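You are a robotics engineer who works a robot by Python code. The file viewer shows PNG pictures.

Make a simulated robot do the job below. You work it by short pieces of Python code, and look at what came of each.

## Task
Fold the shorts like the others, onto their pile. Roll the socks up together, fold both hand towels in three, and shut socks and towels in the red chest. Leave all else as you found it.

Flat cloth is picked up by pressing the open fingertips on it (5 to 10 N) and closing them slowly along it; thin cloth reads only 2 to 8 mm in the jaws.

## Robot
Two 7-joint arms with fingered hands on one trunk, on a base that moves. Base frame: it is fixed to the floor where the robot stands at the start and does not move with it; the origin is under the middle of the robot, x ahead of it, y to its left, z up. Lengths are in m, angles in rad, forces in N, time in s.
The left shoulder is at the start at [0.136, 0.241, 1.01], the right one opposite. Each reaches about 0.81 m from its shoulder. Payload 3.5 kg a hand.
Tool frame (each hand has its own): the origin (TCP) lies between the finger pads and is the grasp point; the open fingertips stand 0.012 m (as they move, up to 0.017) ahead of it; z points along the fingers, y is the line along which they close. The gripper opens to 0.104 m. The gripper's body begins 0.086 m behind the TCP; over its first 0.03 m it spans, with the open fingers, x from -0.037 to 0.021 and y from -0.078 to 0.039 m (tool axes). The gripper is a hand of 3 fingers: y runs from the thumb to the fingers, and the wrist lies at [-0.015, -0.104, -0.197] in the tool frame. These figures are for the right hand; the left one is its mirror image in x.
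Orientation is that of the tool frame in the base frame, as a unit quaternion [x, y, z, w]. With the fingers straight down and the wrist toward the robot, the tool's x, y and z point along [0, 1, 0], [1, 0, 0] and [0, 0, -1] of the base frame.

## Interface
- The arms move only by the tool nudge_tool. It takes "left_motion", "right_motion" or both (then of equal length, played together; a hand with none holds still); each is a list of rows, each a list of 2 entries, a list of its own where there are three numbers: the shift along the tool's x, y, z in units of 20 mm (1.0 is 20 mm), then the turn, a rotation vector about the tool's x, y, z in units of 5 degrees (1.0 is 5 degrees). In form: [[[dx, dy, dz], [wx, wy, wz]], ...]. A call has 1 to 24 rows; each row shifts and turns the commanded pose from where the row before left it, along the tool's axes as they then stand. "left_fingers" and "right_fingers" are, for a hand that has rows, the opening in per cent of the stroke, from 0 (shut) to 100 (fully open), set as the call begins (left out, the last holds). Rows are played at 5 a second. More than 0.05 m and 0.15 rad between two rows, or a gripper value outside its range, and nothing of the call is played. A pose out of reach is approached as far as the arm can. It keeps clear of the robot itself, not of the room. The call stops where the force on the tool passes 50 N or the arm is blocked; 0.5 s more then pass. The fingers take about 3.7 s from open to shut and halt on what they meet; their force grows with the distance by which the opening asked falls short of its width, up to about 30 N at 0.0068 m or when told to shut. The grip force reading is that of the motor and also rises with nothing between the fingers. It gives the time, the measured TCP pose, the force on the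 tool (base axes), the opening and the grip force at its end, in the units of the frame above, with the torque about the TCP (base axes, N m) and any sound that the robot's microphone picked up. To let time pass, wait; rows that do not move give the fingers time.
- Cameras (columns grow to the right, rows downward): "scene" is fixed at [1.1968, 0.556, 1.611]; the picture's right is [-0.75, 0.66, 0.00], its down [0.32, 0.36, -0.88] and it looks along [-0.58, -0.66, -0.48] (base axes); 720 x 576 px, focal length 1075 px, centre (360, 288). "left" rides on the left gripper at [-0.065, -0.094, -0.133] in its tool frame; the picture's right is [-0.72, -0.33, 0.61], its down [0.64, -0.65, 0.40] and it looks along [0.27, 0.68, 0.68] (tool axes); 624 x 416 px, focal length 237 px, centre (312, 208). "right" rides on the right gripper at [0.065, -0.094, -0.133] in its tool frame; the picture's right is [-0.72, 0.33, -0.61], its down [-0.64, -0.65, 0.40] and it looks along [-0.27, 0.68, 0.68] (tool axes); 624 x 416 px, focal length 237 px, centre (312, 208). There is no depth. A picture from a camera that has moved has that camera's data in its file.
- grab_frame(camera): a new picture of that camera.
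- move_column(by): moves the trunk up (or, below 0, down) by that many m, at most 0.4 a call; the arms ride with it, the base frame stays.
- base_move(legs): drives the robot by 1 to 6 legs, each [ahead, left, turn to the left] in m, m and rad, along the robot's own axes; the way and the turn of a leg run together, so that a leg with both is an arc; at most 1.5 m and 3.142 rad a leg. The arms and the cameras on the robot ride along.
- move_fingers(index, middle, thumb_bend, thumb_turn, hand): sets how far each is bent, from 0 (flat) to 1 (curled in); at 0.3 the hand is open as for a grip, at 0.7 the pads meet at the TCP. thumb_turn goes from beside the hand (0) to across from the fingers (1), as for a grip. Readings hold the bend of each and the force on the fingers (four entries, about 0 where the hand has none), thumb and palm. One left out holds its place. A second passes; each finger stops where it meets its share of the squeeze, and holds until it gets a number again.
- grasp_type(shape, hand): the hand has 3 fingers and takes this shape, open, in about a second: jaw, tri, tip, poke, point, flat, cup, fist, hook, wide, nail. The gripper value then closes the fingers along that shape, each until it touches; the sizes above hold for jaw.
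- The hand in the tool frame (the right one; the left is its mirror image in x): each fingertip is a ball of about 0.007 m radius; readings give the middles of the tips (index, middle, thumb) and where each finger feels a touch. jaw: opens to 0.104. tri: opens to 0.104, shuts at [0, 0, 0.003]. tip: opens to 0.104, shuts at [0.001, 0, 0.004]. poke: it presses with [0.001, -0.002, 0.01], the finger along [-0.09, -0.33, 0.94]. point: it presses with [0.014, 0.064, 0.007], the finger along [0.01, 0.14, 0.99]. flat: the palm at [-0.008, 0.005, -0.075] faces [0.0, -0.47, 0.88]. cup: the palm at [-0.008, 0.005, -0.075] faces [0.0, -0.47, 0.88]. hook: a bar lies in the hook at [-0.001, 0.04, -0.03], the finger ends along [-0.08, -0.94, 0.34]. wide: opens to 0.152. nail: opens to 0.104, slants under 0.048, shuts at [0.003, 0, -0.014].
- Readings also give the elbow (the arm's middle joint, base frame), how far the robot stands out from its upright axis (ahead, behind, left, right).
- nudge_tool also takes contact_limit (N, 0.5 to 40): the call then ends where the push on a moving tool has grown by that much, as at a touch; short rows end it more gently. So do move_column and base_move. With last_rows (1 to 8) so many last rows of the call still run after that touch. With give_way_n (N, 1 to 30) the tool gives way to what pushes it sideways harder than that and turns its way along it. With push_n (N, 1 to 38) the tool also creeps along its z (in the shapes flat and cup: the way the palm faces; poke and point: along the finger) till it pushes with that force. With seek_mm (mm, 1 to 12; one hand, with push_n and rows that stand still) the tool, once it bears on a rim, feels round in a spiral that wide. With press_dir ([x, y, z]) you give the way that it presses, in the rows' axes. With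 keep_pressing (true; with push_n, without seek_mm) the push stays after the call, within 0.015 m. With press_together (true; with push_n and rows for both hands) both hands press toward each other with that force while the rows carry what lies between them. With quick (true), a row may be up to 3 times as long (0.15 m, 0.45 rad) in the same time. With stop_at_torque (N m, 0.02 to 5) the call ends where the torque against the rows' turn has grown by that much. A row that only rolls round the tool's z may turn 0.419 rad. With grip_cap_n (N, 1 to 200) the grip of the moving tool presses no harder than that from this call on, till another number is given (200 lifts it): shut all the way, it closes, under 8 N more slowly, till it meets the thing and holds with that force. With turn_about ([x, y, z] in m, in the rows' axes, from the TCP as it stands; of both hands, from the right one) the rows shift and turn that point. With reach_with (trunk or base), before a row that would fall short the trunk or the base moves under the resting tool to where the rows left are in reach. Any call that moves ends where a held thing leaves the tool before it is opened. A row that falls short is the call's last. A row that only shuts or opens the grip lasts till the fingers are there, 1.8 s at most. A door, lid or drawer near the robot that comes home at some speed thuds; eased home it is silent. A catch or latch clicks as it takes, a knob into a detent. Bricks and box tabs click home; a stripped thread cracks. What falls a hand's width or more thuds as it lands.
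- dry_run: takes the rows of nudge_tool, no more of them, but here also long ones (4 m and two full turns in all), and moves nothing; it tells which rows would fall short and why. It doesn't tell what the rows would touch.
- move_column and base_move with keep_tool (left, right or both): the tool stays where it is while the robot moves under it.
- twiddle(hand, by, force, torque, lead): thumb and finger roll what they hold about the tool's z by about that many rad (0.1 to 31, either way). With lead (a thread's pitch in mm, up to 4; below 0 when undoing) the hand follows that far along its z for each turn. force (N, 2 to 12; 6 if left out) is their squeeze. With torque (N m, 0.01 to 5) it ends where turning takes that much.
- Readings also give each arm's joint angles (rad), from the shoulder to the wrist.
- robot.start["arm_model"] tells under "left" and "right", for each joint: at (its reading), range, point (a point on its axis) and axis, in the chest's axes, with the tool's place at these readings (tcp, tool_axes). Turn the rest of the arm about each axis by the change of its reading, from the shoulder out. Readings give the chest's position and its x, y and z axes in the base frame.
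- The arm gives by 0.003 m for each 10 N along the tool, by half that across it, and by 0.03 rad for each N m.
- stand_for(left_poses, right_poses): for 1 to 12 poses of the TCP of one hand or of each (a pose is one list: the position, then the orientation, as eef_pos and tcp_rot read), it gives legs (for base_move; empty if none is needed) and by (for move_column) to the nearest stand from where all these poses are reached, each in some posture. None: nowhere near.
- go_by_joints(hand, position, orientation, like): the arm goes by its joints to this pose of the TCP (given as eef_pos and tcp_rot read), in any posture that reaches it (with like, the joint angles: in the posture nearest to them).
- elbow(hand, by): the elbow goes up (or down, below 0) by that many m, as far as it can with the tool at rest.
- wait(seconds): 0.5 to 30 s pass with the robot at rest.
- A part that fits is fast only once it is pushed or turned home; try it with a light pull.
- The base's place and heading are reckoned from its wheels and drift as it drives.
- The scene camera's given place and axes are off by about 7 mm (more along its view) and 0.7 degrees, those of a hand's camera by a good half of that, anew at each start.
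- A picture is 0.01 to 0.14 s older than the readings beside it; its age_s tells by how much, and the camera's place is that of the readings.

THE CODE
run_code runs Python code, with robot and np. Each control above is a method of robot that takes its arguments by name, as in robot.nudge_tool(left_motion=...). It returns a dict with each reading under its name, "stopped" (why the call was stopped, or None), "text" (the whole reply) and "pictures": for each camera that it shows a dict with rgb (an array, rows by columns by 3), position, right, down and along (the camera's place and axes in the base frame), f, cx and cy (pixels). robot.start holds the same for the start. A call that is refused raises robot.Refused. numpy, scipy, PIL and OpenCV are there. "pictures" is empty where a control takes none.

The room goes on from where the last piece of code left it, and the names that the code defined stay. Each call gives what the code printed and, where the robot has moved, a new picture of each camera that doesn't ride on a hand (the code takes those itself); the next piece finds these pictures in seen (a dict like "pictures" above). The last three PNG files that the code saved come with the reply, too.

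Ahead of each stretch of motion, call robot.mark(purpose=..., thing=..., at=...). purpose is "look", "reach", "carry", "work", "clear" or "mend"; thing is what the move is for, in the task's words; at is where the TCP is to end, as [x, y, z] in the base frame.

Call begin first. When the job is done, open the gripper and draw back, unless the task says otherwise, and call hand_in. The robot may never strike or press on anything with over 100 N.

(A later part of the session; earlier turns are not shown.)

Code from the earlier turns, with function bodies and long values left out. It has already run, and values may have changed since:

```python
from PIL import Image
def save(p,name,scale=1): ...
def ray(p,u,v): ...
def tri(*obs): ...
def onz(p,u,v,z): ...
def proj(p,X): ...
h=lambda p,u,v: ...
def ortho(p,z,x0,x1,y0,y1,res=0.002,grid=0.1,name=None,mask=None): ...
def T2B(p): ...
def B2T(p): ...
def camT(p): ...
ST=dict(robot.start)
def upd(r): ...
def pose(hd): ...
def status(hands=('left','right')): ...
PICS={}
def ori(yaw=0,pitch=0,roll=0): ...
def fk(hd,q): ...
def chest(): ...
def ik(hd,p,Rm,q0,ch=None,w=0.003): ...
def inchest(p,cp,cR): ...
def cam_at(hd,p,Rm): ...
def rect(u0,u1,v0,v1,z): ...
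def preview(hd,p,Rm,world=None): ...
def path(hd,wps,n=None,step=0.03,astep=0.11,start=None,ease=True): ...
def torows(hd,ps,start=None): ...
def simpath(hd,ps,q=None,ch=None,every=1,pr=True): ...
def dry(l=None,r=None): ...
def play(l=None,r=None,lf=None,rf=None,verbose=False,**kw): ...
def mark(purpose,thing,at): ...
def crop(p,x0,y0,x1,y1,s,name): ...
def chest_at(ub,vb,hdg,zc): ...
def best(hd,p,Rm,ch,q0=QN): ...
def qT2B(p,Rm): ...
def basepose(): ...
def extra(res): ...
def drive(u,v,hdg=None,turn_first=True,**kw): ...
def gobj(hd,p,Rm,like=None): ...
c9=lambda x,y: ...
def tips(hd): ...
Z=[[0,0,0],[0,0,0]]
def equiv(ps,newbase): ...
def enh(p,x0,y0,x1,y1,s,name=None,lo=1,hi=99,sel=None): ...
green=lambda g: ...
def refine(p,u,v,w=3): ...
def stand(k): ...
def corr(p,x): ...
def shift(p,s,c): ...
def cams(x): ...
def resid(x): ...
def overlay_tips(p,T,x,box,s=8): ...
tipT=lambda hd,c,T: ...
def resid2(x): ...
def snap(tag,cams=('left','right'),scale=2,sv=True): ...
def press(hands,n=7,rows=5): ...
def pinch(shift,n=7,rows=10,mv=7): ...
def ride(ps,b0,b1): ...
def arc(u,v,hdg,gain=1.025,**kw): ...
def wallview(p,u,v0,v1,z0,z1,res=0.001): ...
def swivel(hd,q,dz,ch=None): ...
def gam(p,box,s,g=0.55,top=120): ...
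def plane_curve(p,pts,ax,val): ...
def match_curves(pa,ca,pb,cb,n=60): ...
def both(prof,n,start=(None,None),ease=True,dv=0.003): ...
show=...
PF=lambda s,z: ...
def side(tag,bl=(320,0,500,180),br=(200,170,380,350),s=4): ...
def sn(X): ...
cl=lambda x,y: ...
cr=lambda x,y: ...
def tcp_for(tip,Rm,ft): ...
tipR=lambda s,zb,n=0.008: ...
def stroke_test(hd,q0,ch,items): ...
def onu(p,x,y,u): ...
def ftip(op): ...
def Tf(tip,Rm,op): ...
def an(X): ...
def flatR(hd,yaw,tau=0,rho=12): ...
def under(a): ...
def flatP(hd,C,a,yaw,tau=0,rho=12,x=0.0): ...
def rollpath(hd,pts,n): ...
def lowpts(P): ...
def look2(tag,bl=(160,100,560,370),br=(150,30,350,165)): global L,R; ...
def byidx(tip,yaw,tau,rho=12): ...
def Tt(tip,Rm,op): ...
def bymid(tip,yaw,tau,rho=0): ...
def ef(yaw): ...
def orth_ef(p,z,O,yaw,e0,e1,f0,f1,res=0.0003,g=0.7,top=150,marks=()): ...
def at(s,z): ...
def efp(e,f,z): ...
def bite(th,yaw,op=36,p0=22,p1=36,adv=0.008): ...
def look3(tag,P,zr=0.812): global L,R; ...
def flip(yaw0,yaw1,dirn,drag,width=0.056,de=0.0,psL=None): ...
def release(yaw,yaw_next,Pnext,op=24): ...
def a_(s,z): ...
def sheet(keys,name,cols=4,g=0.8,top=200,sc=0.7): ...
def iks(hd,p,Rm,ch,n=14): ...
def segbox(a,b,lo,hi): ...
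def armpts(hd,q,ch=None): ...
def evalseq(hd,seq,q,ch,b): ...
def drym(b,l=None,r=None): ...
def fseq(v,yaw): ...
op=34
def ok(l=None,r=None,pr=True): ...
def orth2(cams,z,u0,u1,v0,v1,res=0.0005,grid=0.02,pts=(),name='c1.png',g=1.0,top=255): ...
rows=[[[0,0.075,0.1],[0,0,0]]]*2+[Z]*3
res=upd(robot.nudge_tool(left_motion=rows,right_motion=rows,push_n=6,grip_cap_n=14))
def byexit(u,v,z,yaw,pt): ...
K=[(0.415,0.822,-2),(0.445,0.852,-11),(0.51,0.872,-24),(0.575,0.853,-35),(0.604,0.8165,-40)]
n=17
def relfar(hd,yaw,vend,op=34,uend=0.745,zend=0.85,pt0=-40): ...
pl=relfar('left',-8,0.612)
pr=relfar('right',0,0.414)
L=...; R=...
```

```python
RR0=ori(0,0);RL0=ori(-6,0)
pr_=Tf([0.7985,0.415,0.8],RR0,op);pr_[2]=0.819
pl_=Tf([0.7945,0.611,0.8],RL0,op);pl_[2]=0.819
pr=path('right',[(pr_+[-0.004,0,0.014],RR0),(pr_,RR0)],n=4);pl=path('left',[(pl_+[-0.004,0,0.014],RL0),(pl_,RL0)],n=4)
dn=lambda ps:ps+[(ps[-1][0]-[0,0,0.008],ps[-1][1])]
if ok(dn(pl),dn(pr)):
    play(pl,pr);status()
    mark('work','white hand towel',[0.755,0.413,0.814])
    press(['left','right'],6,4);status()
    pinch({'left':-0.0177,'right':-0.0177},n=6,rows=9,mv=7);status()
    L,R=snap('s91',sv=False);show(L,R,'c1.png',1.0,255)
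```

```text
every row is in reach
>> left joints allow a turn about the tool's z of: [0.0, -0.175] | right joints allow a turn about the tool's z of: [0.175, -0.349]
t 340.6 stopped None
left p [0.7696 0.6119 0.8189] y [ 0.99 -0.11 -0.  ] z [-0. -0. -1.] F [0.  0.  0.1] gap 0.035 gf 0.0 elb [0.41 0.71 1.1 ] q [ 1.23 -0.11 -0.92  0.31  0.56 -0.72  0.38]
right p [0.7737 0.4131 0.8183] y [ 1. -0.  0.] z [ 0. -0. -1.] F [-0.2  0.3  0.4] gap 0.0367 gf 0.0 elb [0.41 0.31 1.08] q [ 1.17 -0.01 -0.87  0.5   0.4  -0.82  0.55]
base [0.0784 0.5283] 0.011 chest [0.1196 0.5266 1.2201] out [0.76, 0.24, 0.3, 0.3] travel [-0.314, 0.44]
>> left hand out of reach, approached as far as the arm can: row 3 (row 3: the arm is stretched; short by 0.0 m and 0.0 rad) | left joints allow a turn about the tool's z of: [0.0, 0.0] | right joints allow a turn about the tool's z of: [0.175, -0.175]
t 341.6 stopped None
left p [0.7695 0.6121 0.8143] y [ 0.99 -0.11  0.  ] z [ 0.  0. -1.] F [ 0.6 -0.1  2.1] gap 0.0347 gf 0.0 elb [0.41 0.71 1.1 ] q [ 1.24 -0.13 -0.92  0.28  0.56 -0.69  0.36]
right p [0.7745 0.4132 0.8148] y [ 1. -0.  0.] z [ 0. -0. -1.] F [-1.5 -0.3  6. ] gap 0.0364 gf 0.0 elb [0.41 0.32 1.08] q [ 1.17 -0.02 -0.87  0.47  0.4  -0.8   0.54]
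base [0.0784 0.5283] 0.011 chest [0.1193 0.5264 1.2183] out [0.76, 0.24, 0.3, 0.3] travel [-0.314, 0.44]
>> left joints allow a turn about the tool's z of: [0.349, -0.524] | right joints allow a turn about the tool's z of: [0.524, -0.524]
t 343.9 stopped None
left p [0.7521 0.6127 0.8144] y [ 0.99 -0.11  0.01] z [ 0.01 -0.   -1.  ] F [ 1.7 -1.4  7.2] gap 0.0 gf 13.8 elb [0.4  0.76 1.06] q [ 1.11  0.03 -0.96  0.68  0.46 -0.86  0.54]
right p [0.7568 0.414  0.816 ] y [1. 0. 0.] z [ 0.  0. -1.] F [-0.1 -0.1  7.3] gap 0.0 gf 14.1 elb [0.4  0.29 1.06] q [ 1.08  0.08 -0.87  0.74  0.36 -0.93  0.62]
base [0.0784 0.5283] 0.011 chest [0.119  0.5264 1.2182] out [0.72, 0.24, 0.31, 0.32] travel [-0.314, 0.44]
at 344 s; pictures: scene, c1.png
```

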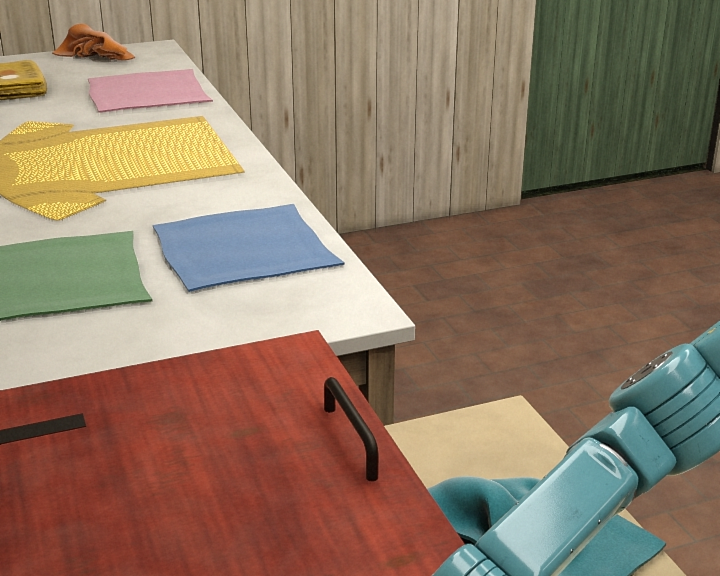

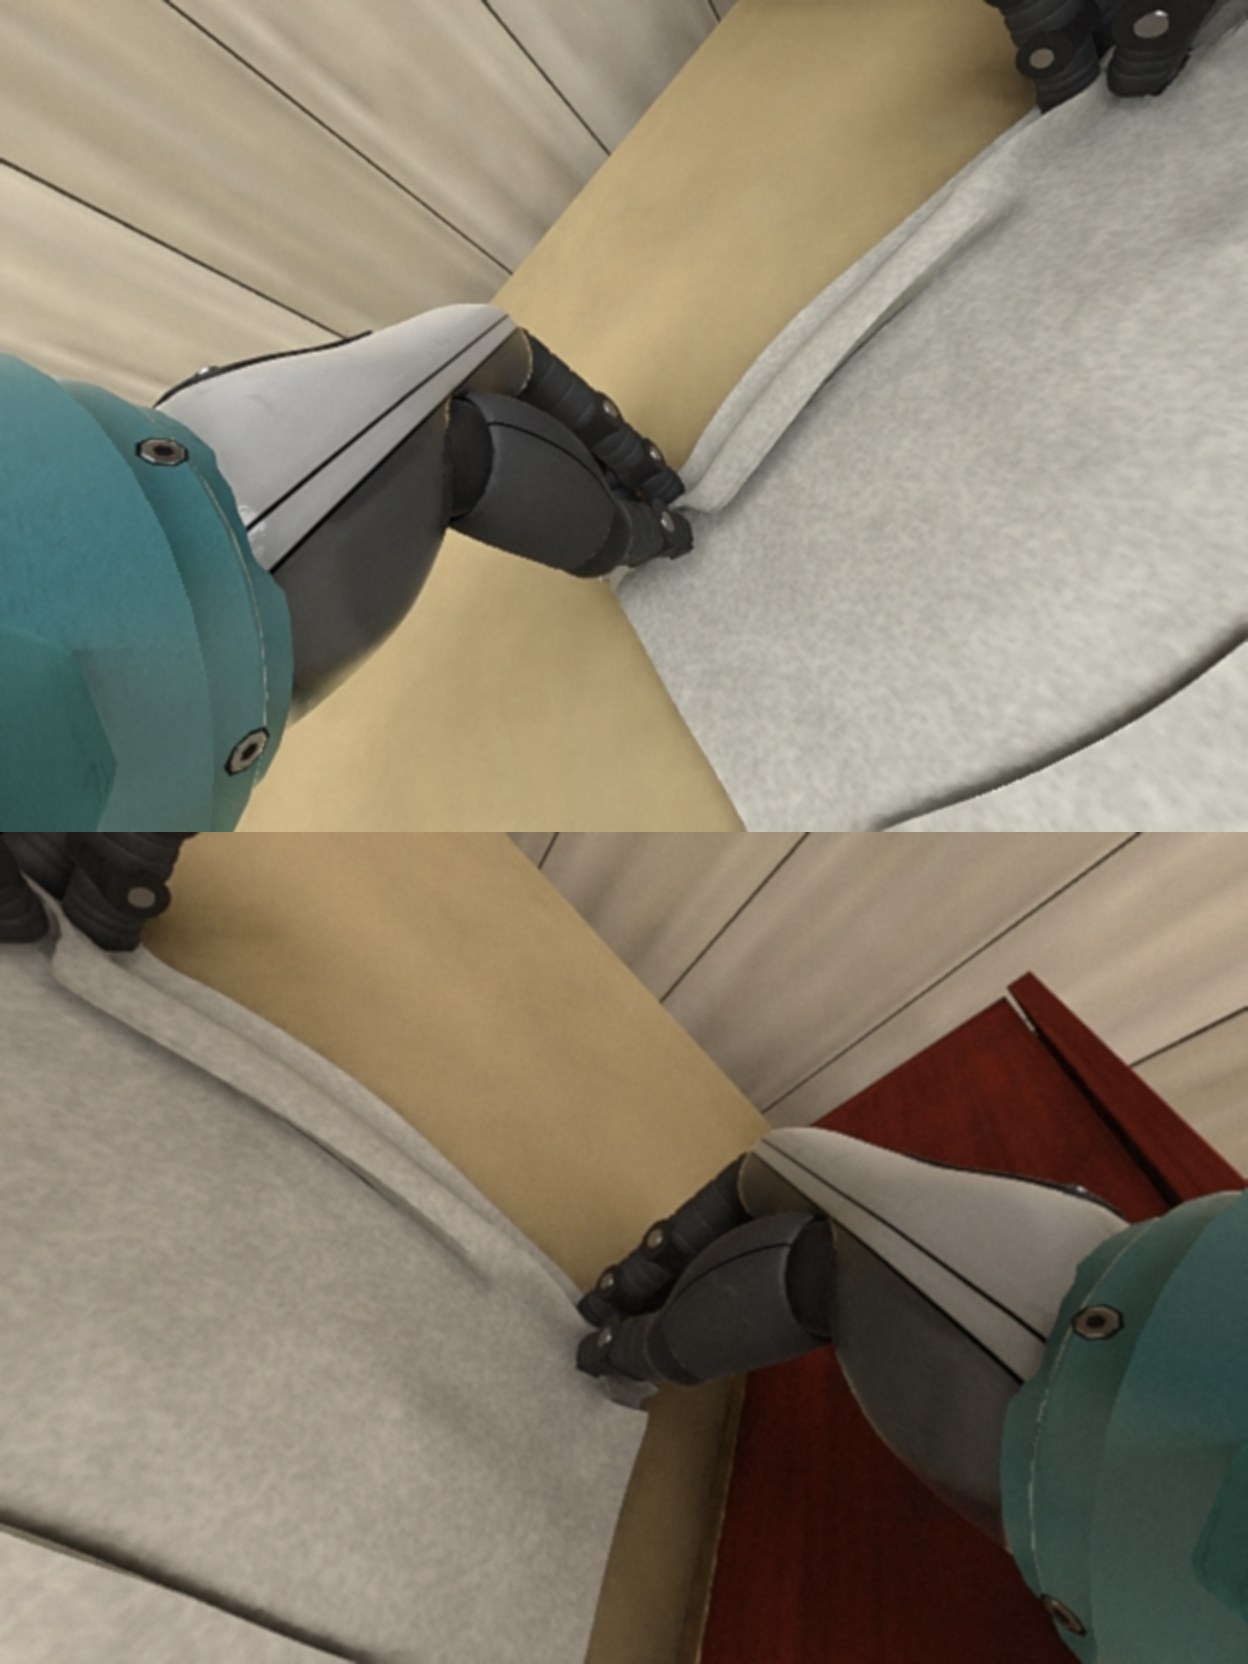

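```python
K=[(0.751,0.822,2),(0.721,0.852,11),(0.657,0.874,25),(0.592,0.857,37),(0.562,0.8215,42)]
n=17
pr=path('right',[byexit(u+0.001,0.413,z,0,pt) for u,z,pt in K],n=n)
pl=path('left',[byexit(u-0.002,0.613,z,-6,pt) for u,z,pt in K],n=n)
print(pl[-1][0],pr[-1][0]);print(evalseq('right',pr,np.array(ST['right_joint angles']),chest(),basepose())[:5])
if ok(pl,pr):
    mark('work','white hand towel',pr[-1][0]);play(pl[:6],pr[:6]);status()
    L,R=snap('s92',sv=False);show(L,R,'c1.png',1.0,255)
```

```text
[0.554  0.6136 0.8282] [0.557  0.413  0.8282]
(np.float64(0.0), np.float64(0.5), np.float64(0.065), np.float64(0.28), np.float64(0.95))
every row is in reach
>> left joints allow a turn about the tool's z of: [1.745, -1.571] | right joints allow a turn about the tool's z of: [1.571, -1.92]
t 345.7 stopped None
left p [0.6984 0.614  0.8659] y [ 0.96 -0.09  0.26] z [ 0.26 -0.02 -0.97] F [-1.7 -2.3 -0.1] gap 0.0 gf 14.2 elb [0.35 0.84 1.01] q [ 0.87  0.31 -0.96  1.48  0.11 -1.07  0.88]
right p [0.7005 0.4128 0.8665] y [0.97 0.   0.26] z [ 0.26 -0.   -0.97] F [-0.   1.8 -0.8] gap 0.0 gf 14.1 elb [0.34 0.21 1.  ] q [ 0.81  0.34 -0.88  1.52  0.04 -1.13  0.91]
base [0.0784 0.5283] 0.011 chest [0.1204 0.5267 1.2181] out [0.66, 0.24, 0.39, 0.4] travel [-0.314, 0.44]
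at 346 s; pictures: scene, c1.png
```

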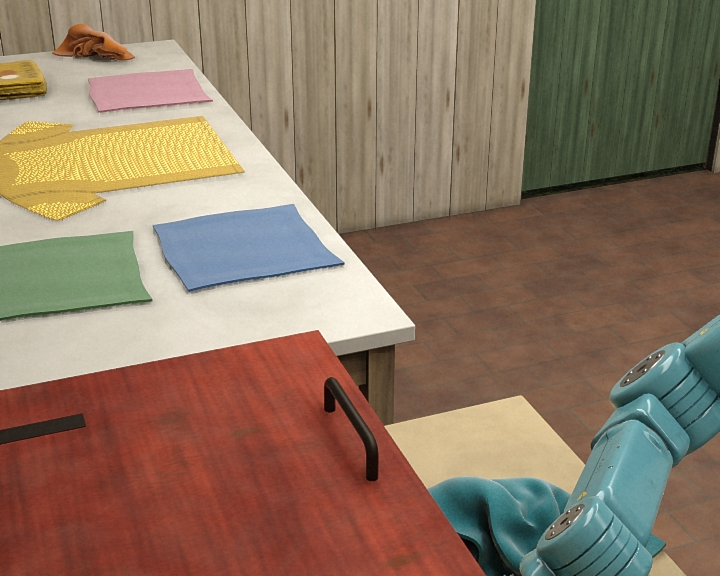

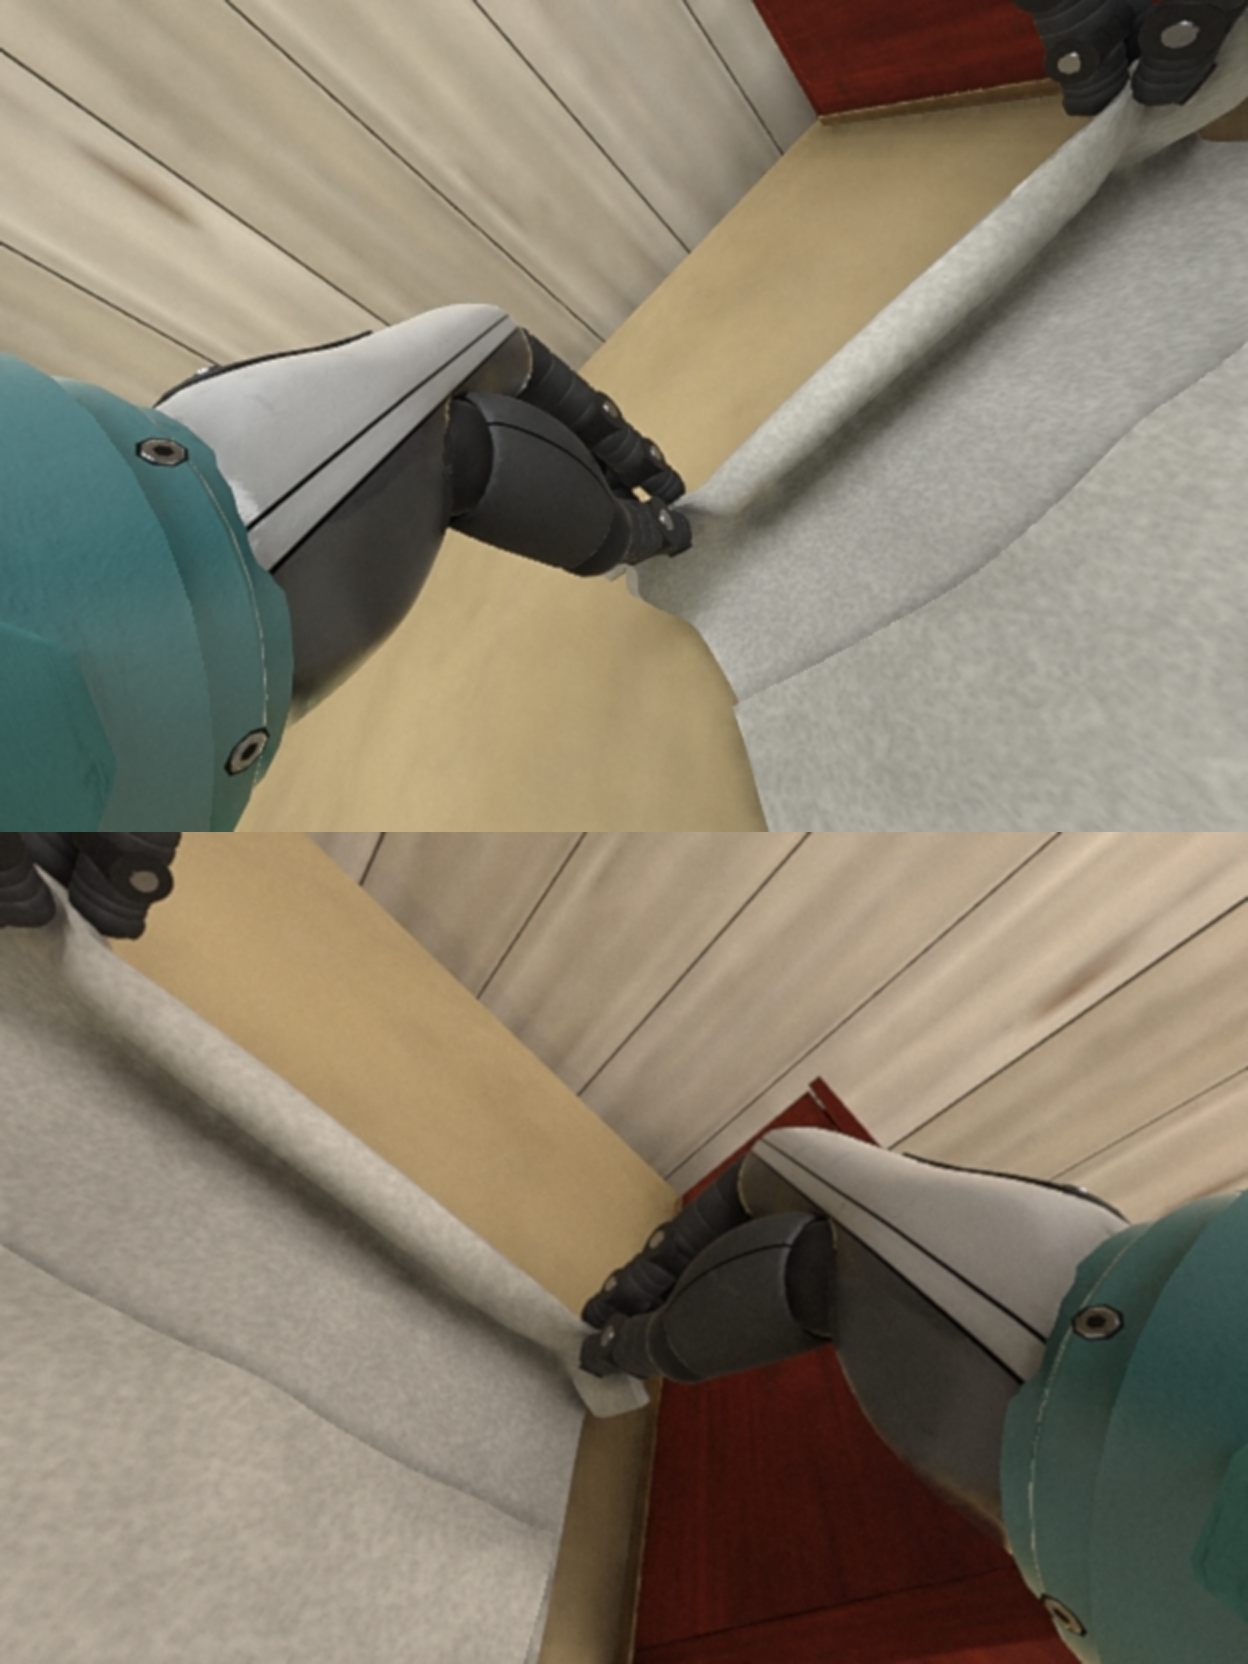

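```python
play(pl[6:],pr[6:]);status()
L,R=snap('s93',sv=False);show(L,R,'c1.png',1.0,255)
orth2((L,R),0.812,0.44,0.74,0.33,0.70,res=0.0006,pts=list(tips('left'))+list(tips('right')),name='c2.png')
```

```text
>> left joints allow a turn about the tool's z of: [2.094, -1.222] | right joints allow a turn about the tool's z of: [1.222, -2.269]
t 348.5 stopped None
left p [0.5541 0.6145 0.8282] y [ 0.74 -0.09  0.67] z [ 0.67 -0.07 -0.74] F [-2.4 -4.6  0.8] gap 0.0 gf 13.5 elb [0.2  0.89 0.95] q [ 0.3   0.49 -1.06  1.86 -0.98 -0.95  1.49]
right p [0.5575 0.4133 0.8279] y [0.75 0.   0.67] z [ 0.67 -0.   -0.75] F [-0.2  1.3 -0.4] gap 0.0 gf 14.3 elb [0.2  0.16 0.95] q [ 0.27  0.5  -1.03  1.87 -0.99 -1.05  1.52]
base [0.0784 0.5283] 0.011 chest [0.1198 0.5266 1.2198] out [0.5, 0.24, 0.43, 0.43] travel [-0.314, 0.44]
at 348 s; pictures: scene, c1.png, c2.png
```

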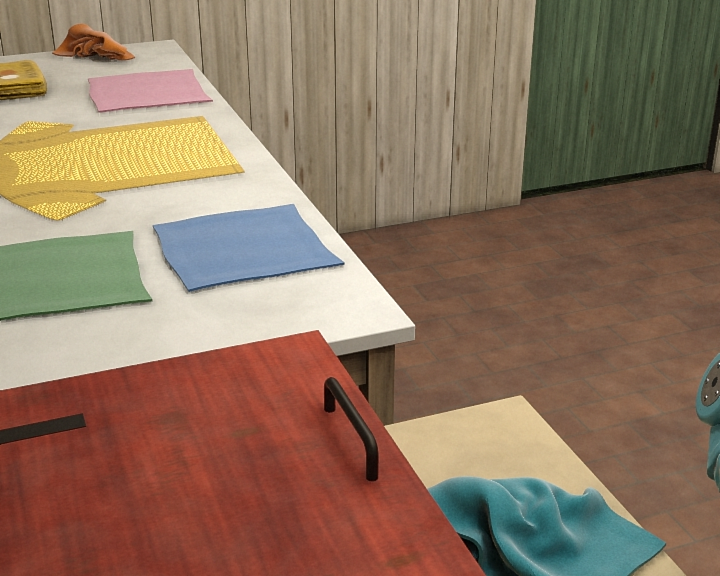

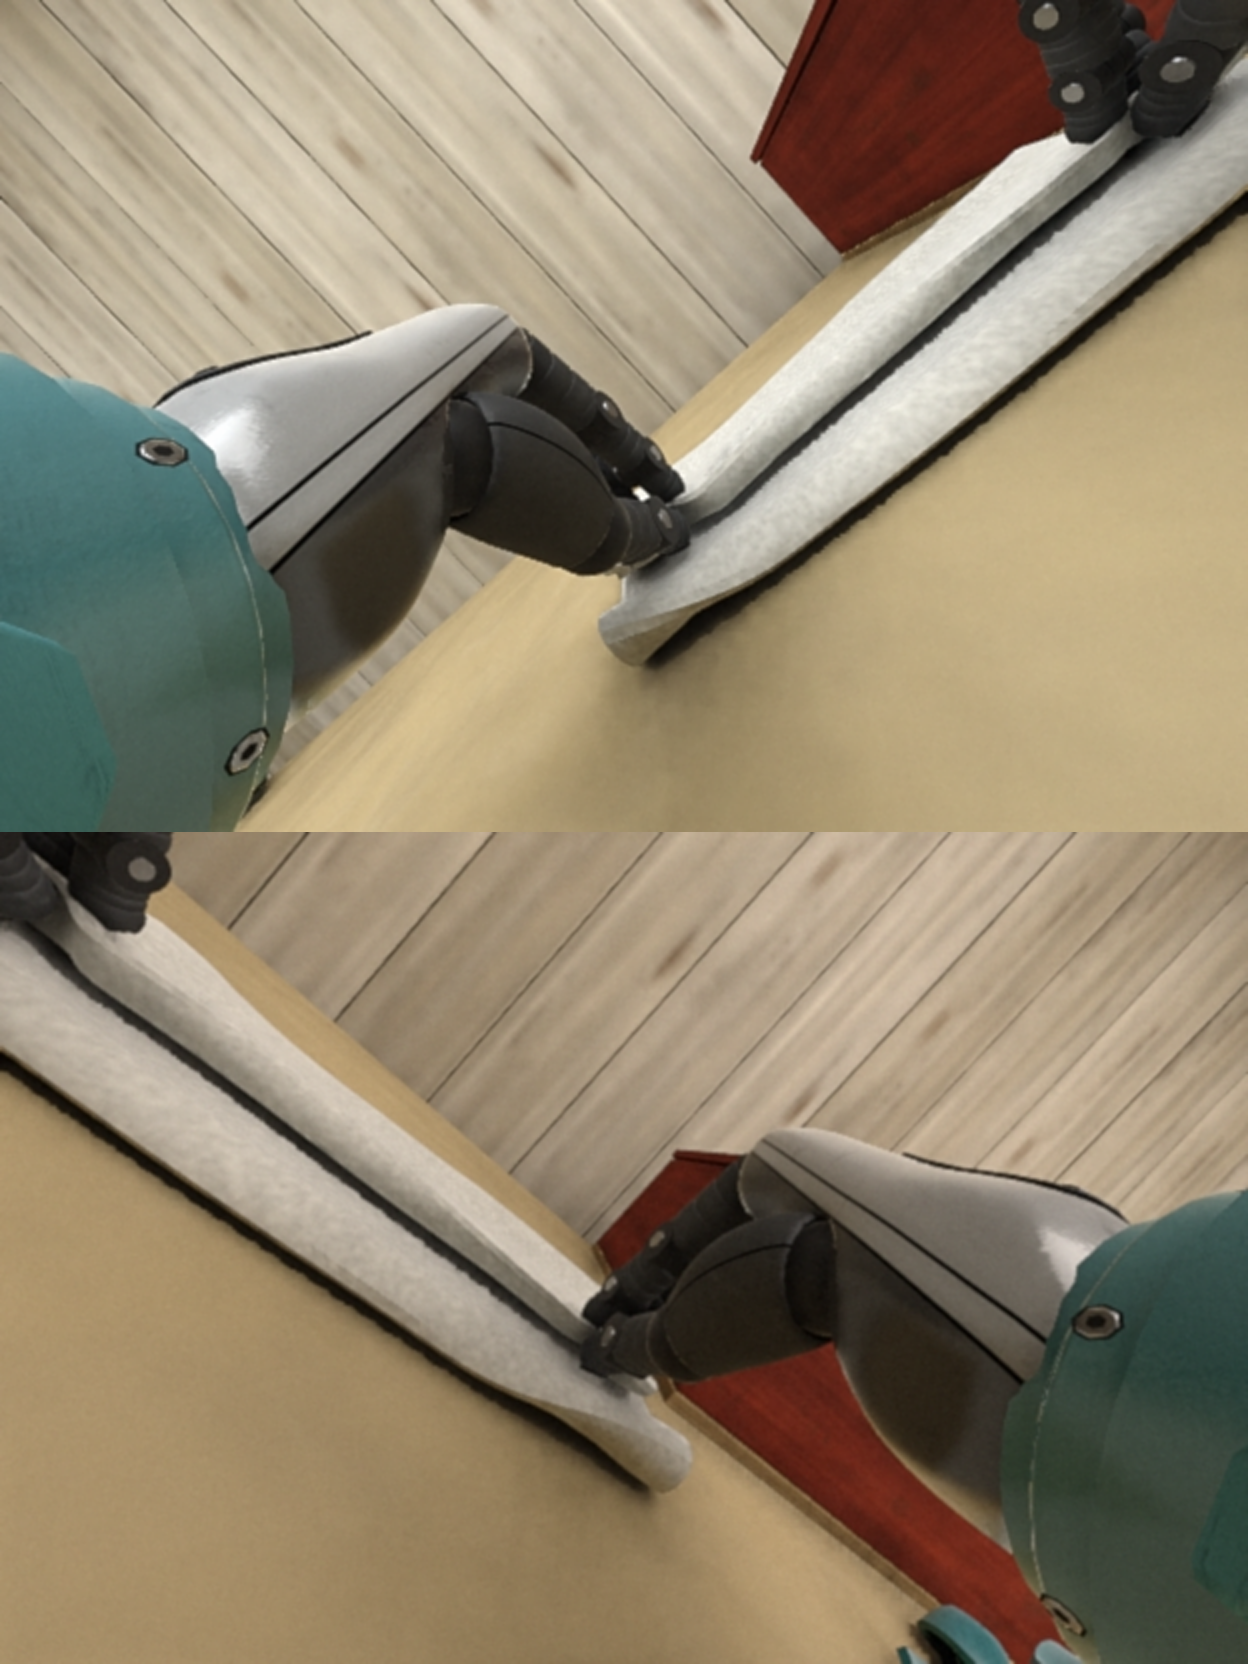

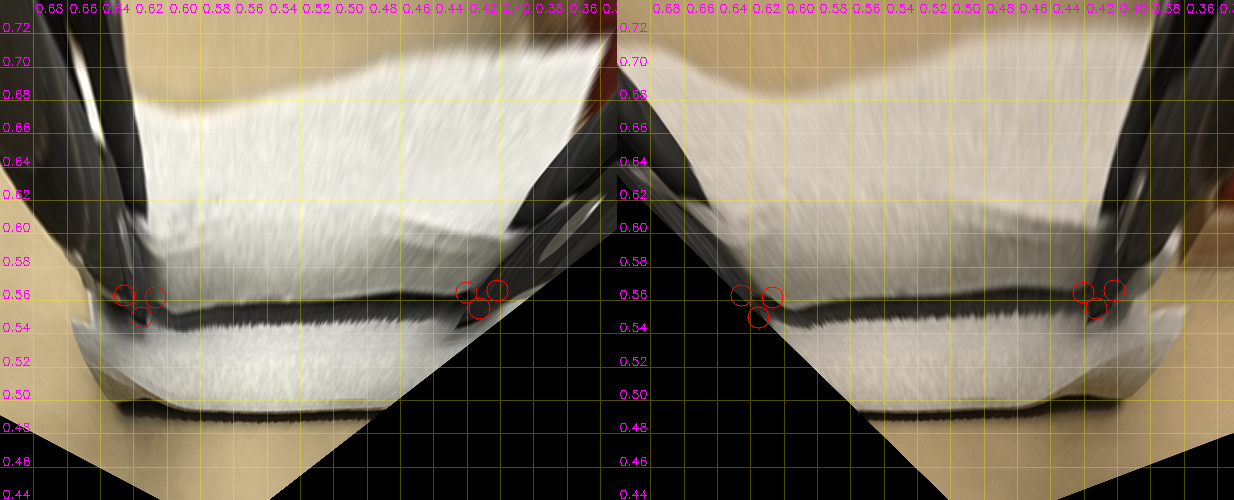

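```python
S=snap('s93',('scene',),sv=False)[0]
a=gam(PICS['s0_l'],(430,235,624,416),4,0.9,230)
b=gam(PICS['s1_l'],(450,265,610,416),5,0.9,230)
hh=min(a.shape[0],b.shape[0]);Image.fromarray(np.hstack([a[:hh],b[:hh]])).save('c1.png')
a=gam(PICS['s0_r'],(0,105,150,240),5,0.9,230);b=gam(PICS['s1_r'],(0,165,150,300),5,0.9,230)
Image.fromarray(np.hstack([a,b])).save('c2.png')
a=gam(S,(410,460,680,576),4,0.8,200);b=gam(PICS['s86_l'],(295,120,415,185),9,0.8,200)
Image.fromarray(np.vstack([a,b])).save('c3.png')
```

```text
at 349 s; pictures: c1.png, c2.png, c3.png
```

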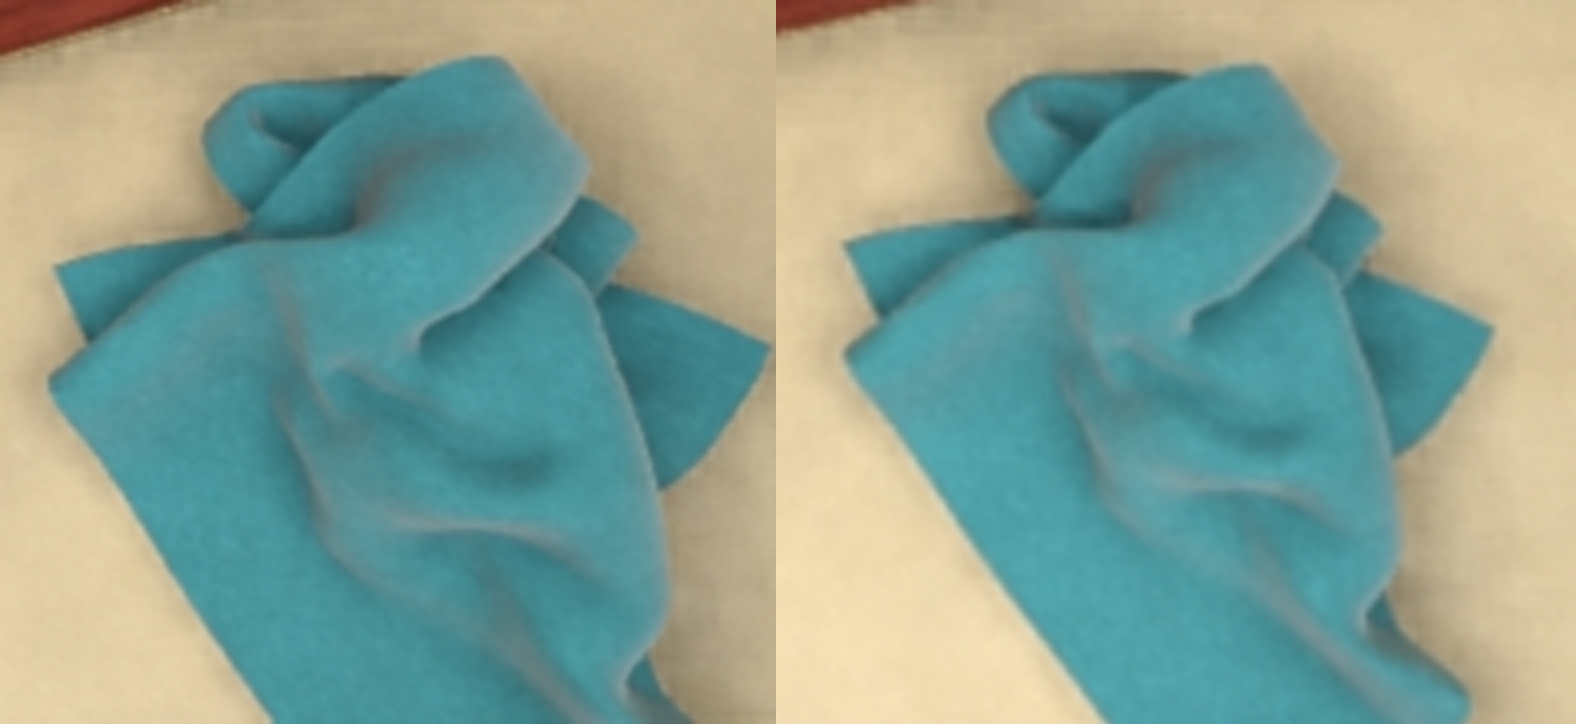

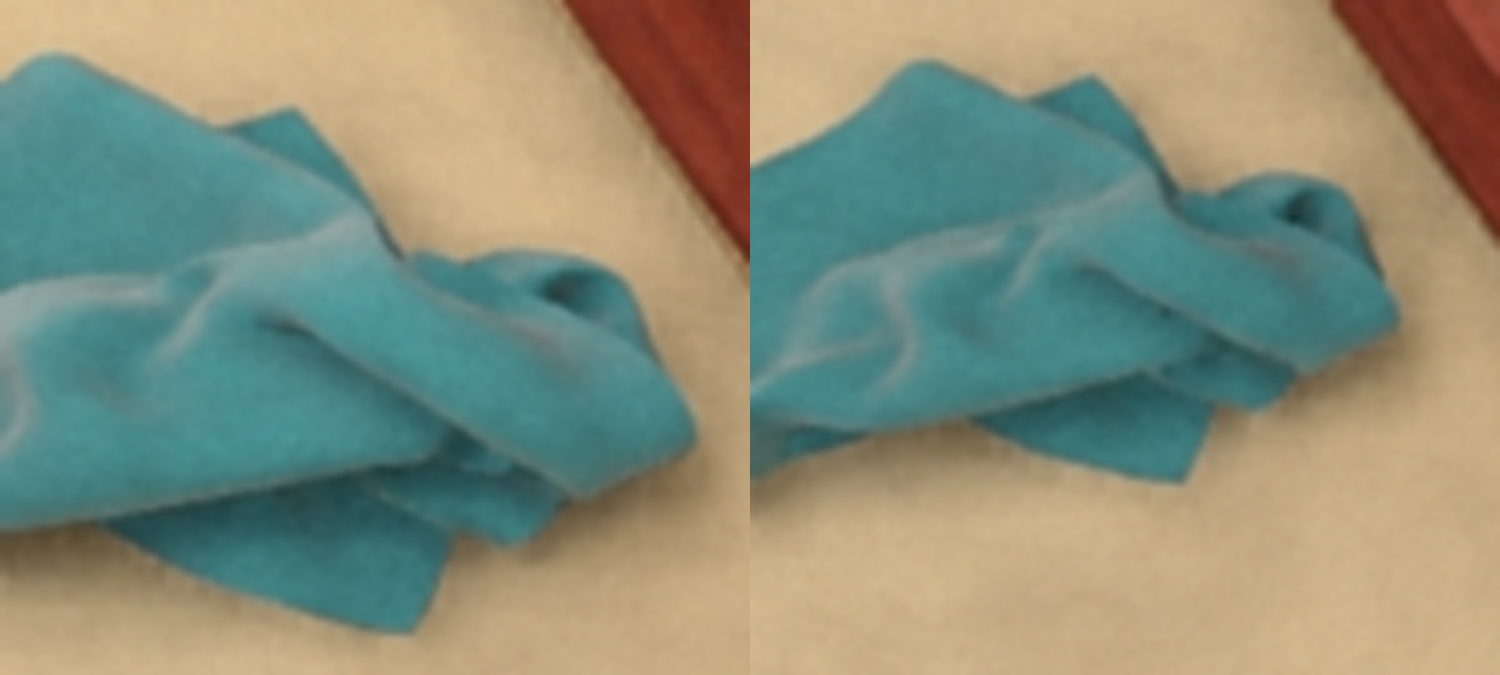

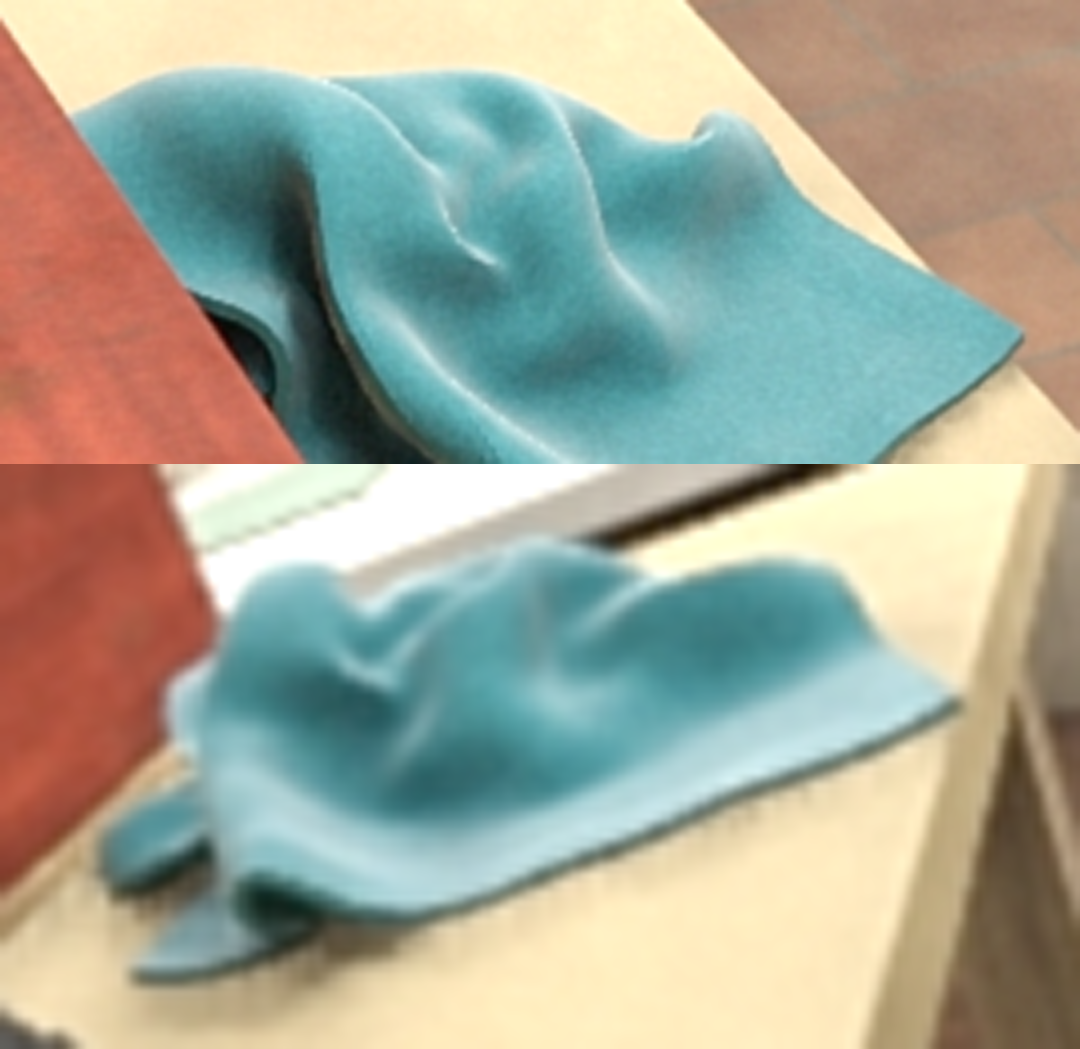

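```python
b0=basepose();b1=(0.08,0.50,-45)
HR=ride((np.array([0.315,0.185,0.92]),ori(-55,0)),b1,b0);HL=ride((np.array([0.48,0.275,0.93]),ori(-85,0)),b1,b0)
print(HR[0],HL[0])
def relnear(hd,yaw,end,op=34,pt0=42):
    p1,R1=pose(hd);f0=p1+R1@ftip(0)[1]
    ps=[(Tt(f0+[-0.0015*k,0,0.0008*k],ori(yaw,pt0-0.6*k),min(op,6.8*k)),ori(yaw,pt0-0.6*k)) for k in range(1,6)]
    f1=f0+[-0.0075,0,0.004]
    w=[(Tt(f1+[-0.028,0,0.007],ori(yaw,29),op),ori(yaw,29)),(Tt(f1+[-0.06,0,0.02],ori(yaw,18),op),ori(yaw,18)),end]
    return ps+path(hd,w,start=ps[-1],n=13)
pl=relnear('left',-6,HL);pr=relnear('right',0,HR)
if ok(pl,pr):
    mark('clear','white hand towel',HR[0]);play(pl,pr,lf=34,rf=34);status()
    L,R=snap('s94',sv=False);show(L,R,'c1.png',1.0,255)
    orth2((L,R),0.812,0.44,0.74,0.33,0.70,res=0.0006,name='c2.png')
```

```text
[0.4679 0.4761 0.92  ] [0.519 0.657 0.93 ]
every row is in reach
>> left joints allow a turn about the tool's z of: [3.491, -1.047] | right joints allow a turn about the tool's z of: [0.0, -4.712]
t 353.2 stopped None
left p [0.5191 0.6571 0.9305] y [ 0.77 -0.64  0.  ] z [-0. -0. -1.] F [-0.6 -0.8 -0.7] gap 0.0367 gf 0.2 elb [0.3  0.96 1.05] q [ 0.83  0.77 -0.88  2.16  0.84 -1.29  0.4 ]
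right p [0.4672 0.4758 0.9203] y [ 0.99 -0.17 -0.  ] z [-0.    0.01 -1.  ] F [-0.3  0.2  0.1] gap 0.0364 gf 0.1 elb [0.23 0.31 0.93] q [ 0.36 -0.02 -0.78  2.23 -0.4  -2.    0.73]
base [0.0785 0.5282] 0.011 chest [0.1201 0.5262 1.2196] out [0.5, 0.24, 0.51, 0.3] travel [-0.314, 0.44]
at 353 s; pictures: scene, c1.png, c2.png
```

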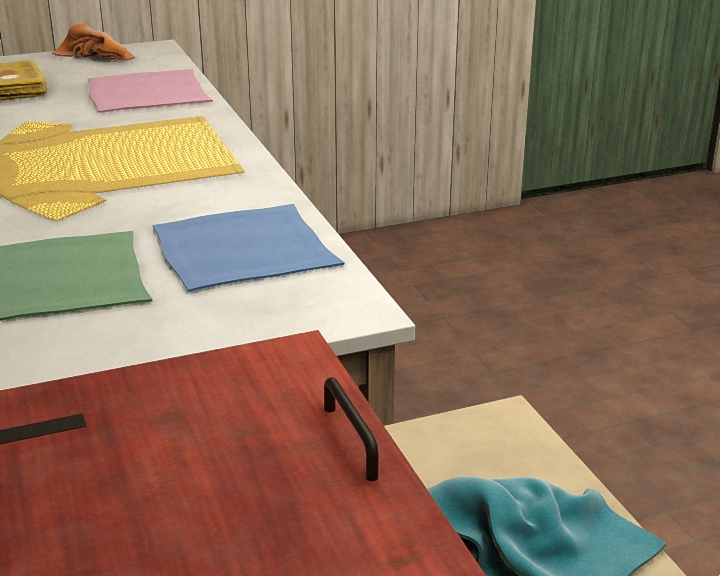

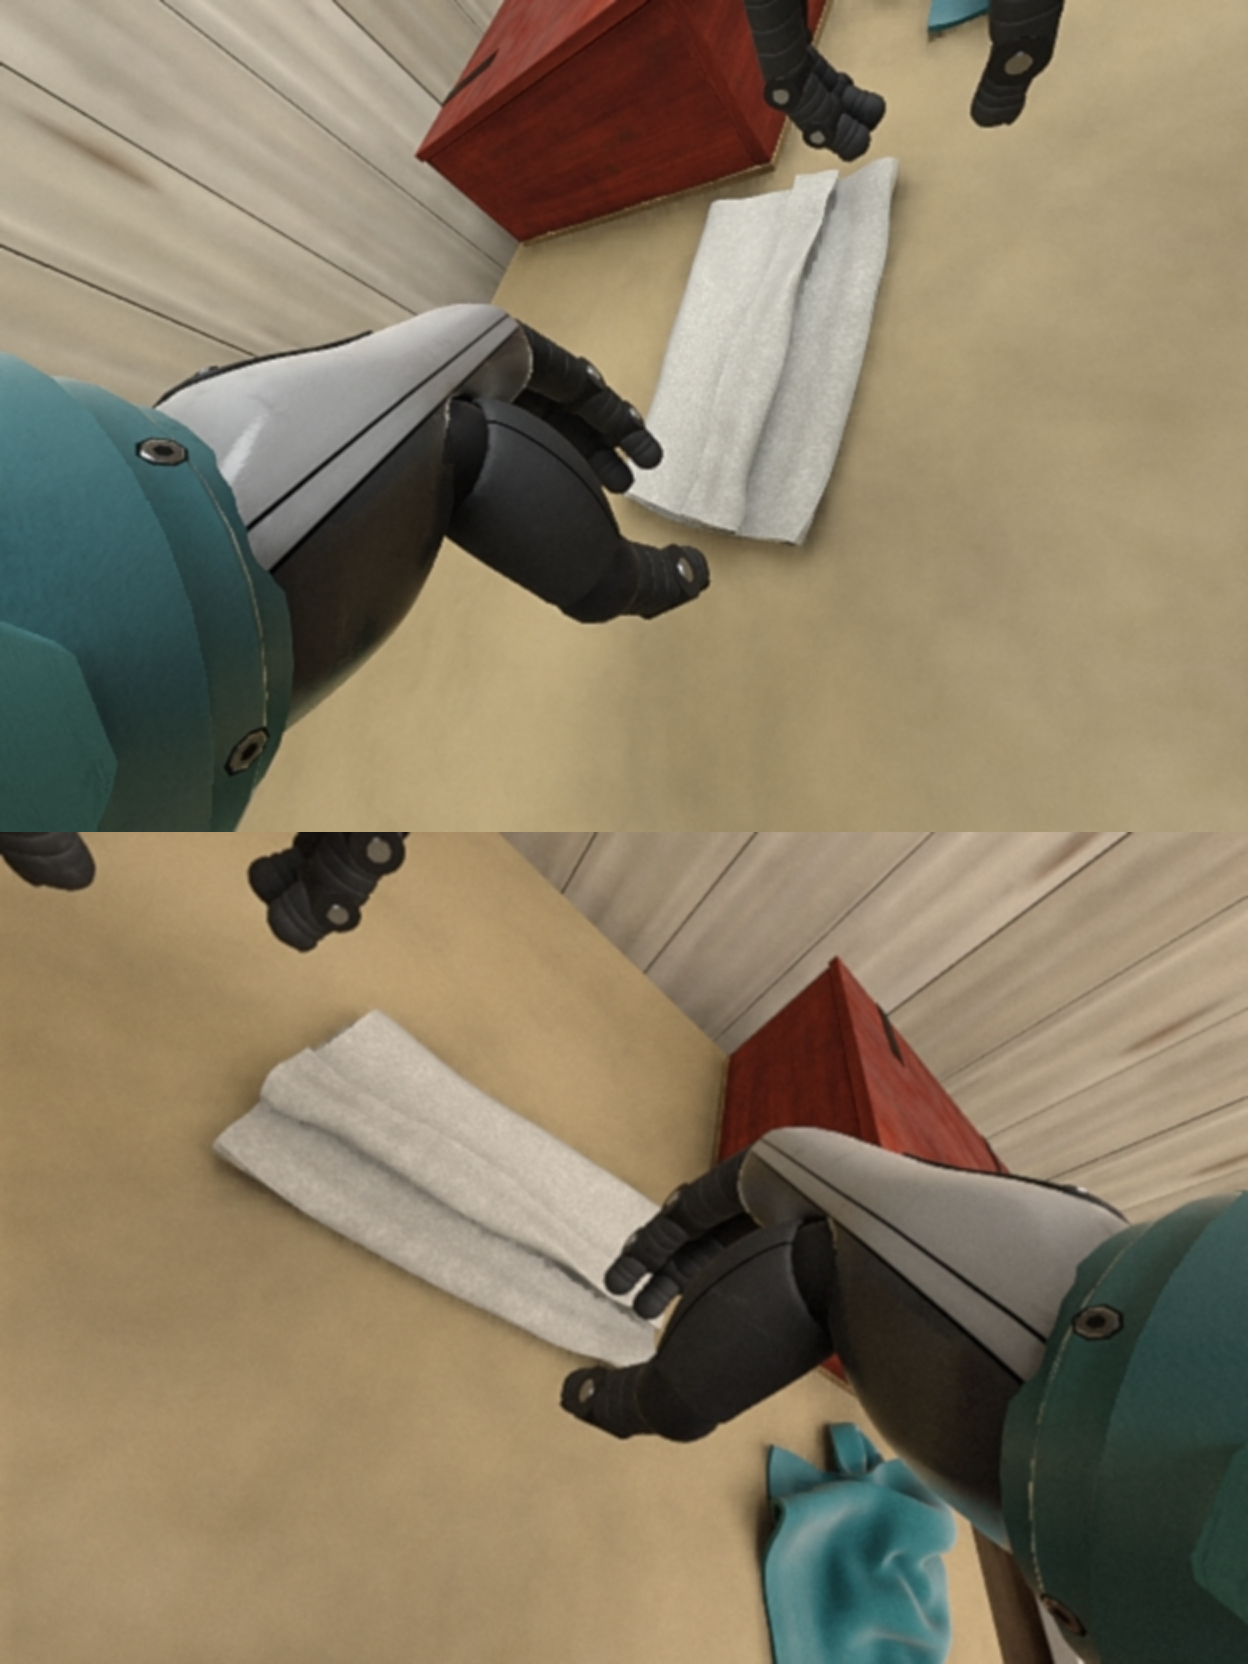

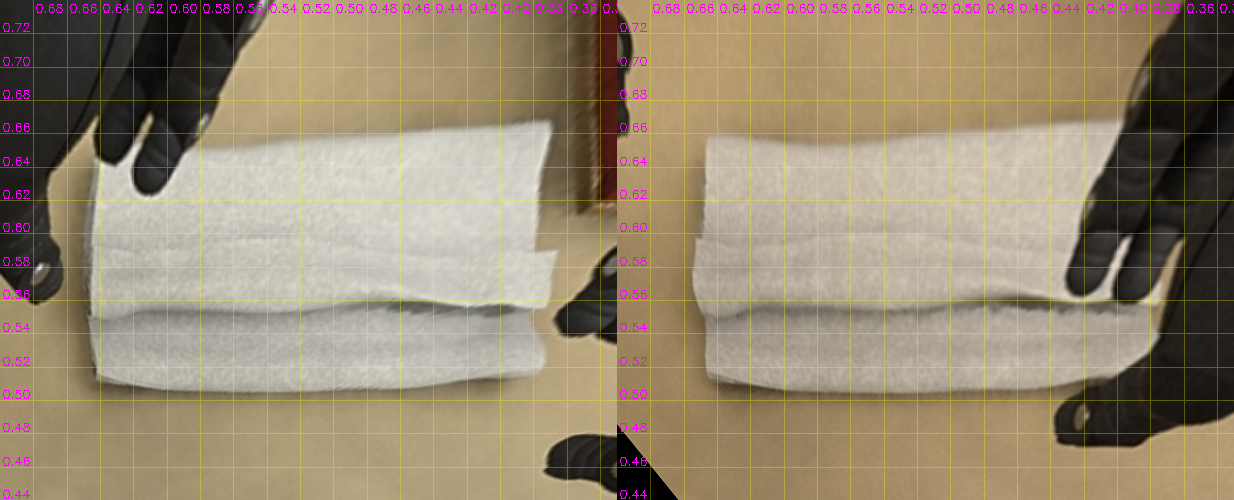

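```python
def stroke(hd,v,yaw,zb,end,pt=-25):
    Rm=ori(yaw,pt);f=lambda u,z,Q=Rm:(Tf([u,v,z+0.007],Q,34),Q)
    a=path(hd,[f(0.604,zb+0.03,ori(yaw-(6 if hd=='left' else 2),pt+3)),f(0.602,zb)],n=9)
    b=[f(0.602-0.008*k,zb) for k in range(1,8)]+[f(0.537,zb+0.003),f(0.527,zb+0.009),f(0.516,zb+0.02)]
    c=path(hd,[end],start=b[-1],n=7)
    return a,b,c
al,bl,cl=stroke('left',0.605,-12,0.813,HL);ar,br,cr=stroke('right',0.428,0,0.8135,HR)
if ok(al+bl,ar+br):
    mark('mend','white hand towel',br[-1][0]);play(al,ar);status();print(tips('left'),tips('right'))
    print({k:v for k,v in ST.items() if 'force' in k or 'touch' in k})
    L,R=snap('s95',sv=False);show(L,R,'c1.png',1.0,255)
```

```text
every row is in reach
>> left joints allow a turn about the tool's z of: [1.222, -1.396] | right joints allow a turn about the tool's z of: [1.396, -1.571]
t 355.4 stopped None
left p [0.5814 0.6074 0.834 ] y [ 0.89 -0.19 -0.43] z [-0.42  0.09 -0.9 ] F [2.1 1.7 0.2] gap 0.0367 gf 0.0 elb [0.38 0.82 1.04] q [ 1.    0.26 -1.03  1.36  0.72 -1.54  0.65]
right p [0.5831 0.4266 0.8353] y [ 0.91 -0.   -0.42] z [-0.42 -0.   -0.91] F [ 0.5 -0.2  1.2] gap 0.0364 gf 0.1 elb [0.35 0.26 1.  ] q [ 0.79  0.17 -0.66  1.44  0.4  -1.71  0.63]
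base [0.0784 0.5283] 0.011 chest [0.1195 0.5266 1.2206] out [0.58, 0.24, 0.37, 0.34] travel [-0.314, 0.44]
[[0.6003 0.5974 0.8196]
 [0.6044 0.6147 0.8202]
 [0.5569 0.612  0.842 ]] [[0.6042 0.4326 0.8215]
 [0.604  0.4153 0.8212]
 [0.5586 0.4261 0.8428]]
{'left_ft_force': [2.6, 0.9, 0.2], 'left_grasp_force': 0.0, 'left_finger forces': [0.0, 0.0, 0.0, 0.1, 0.1, 0.0], 'right_ft_force': [0.4, -0.4, 1.2], 'right_grasp_force': 0.1, 'right_finger forces': [0.0, 0.0, 0.0, 0.0, 0.0, 0.0], 'left_mean force': [0.58, -2.25, 6.88], 'right_mean force': [1.8, 0.06, 7.17], 'left_touch': [None, [0.0107, 0.0357, -0.0013], None], 'right_touch': [None, None, [0.0048, -0.0145, 0.0125]]}
at 355 s; pictures: scene, c1.png
```

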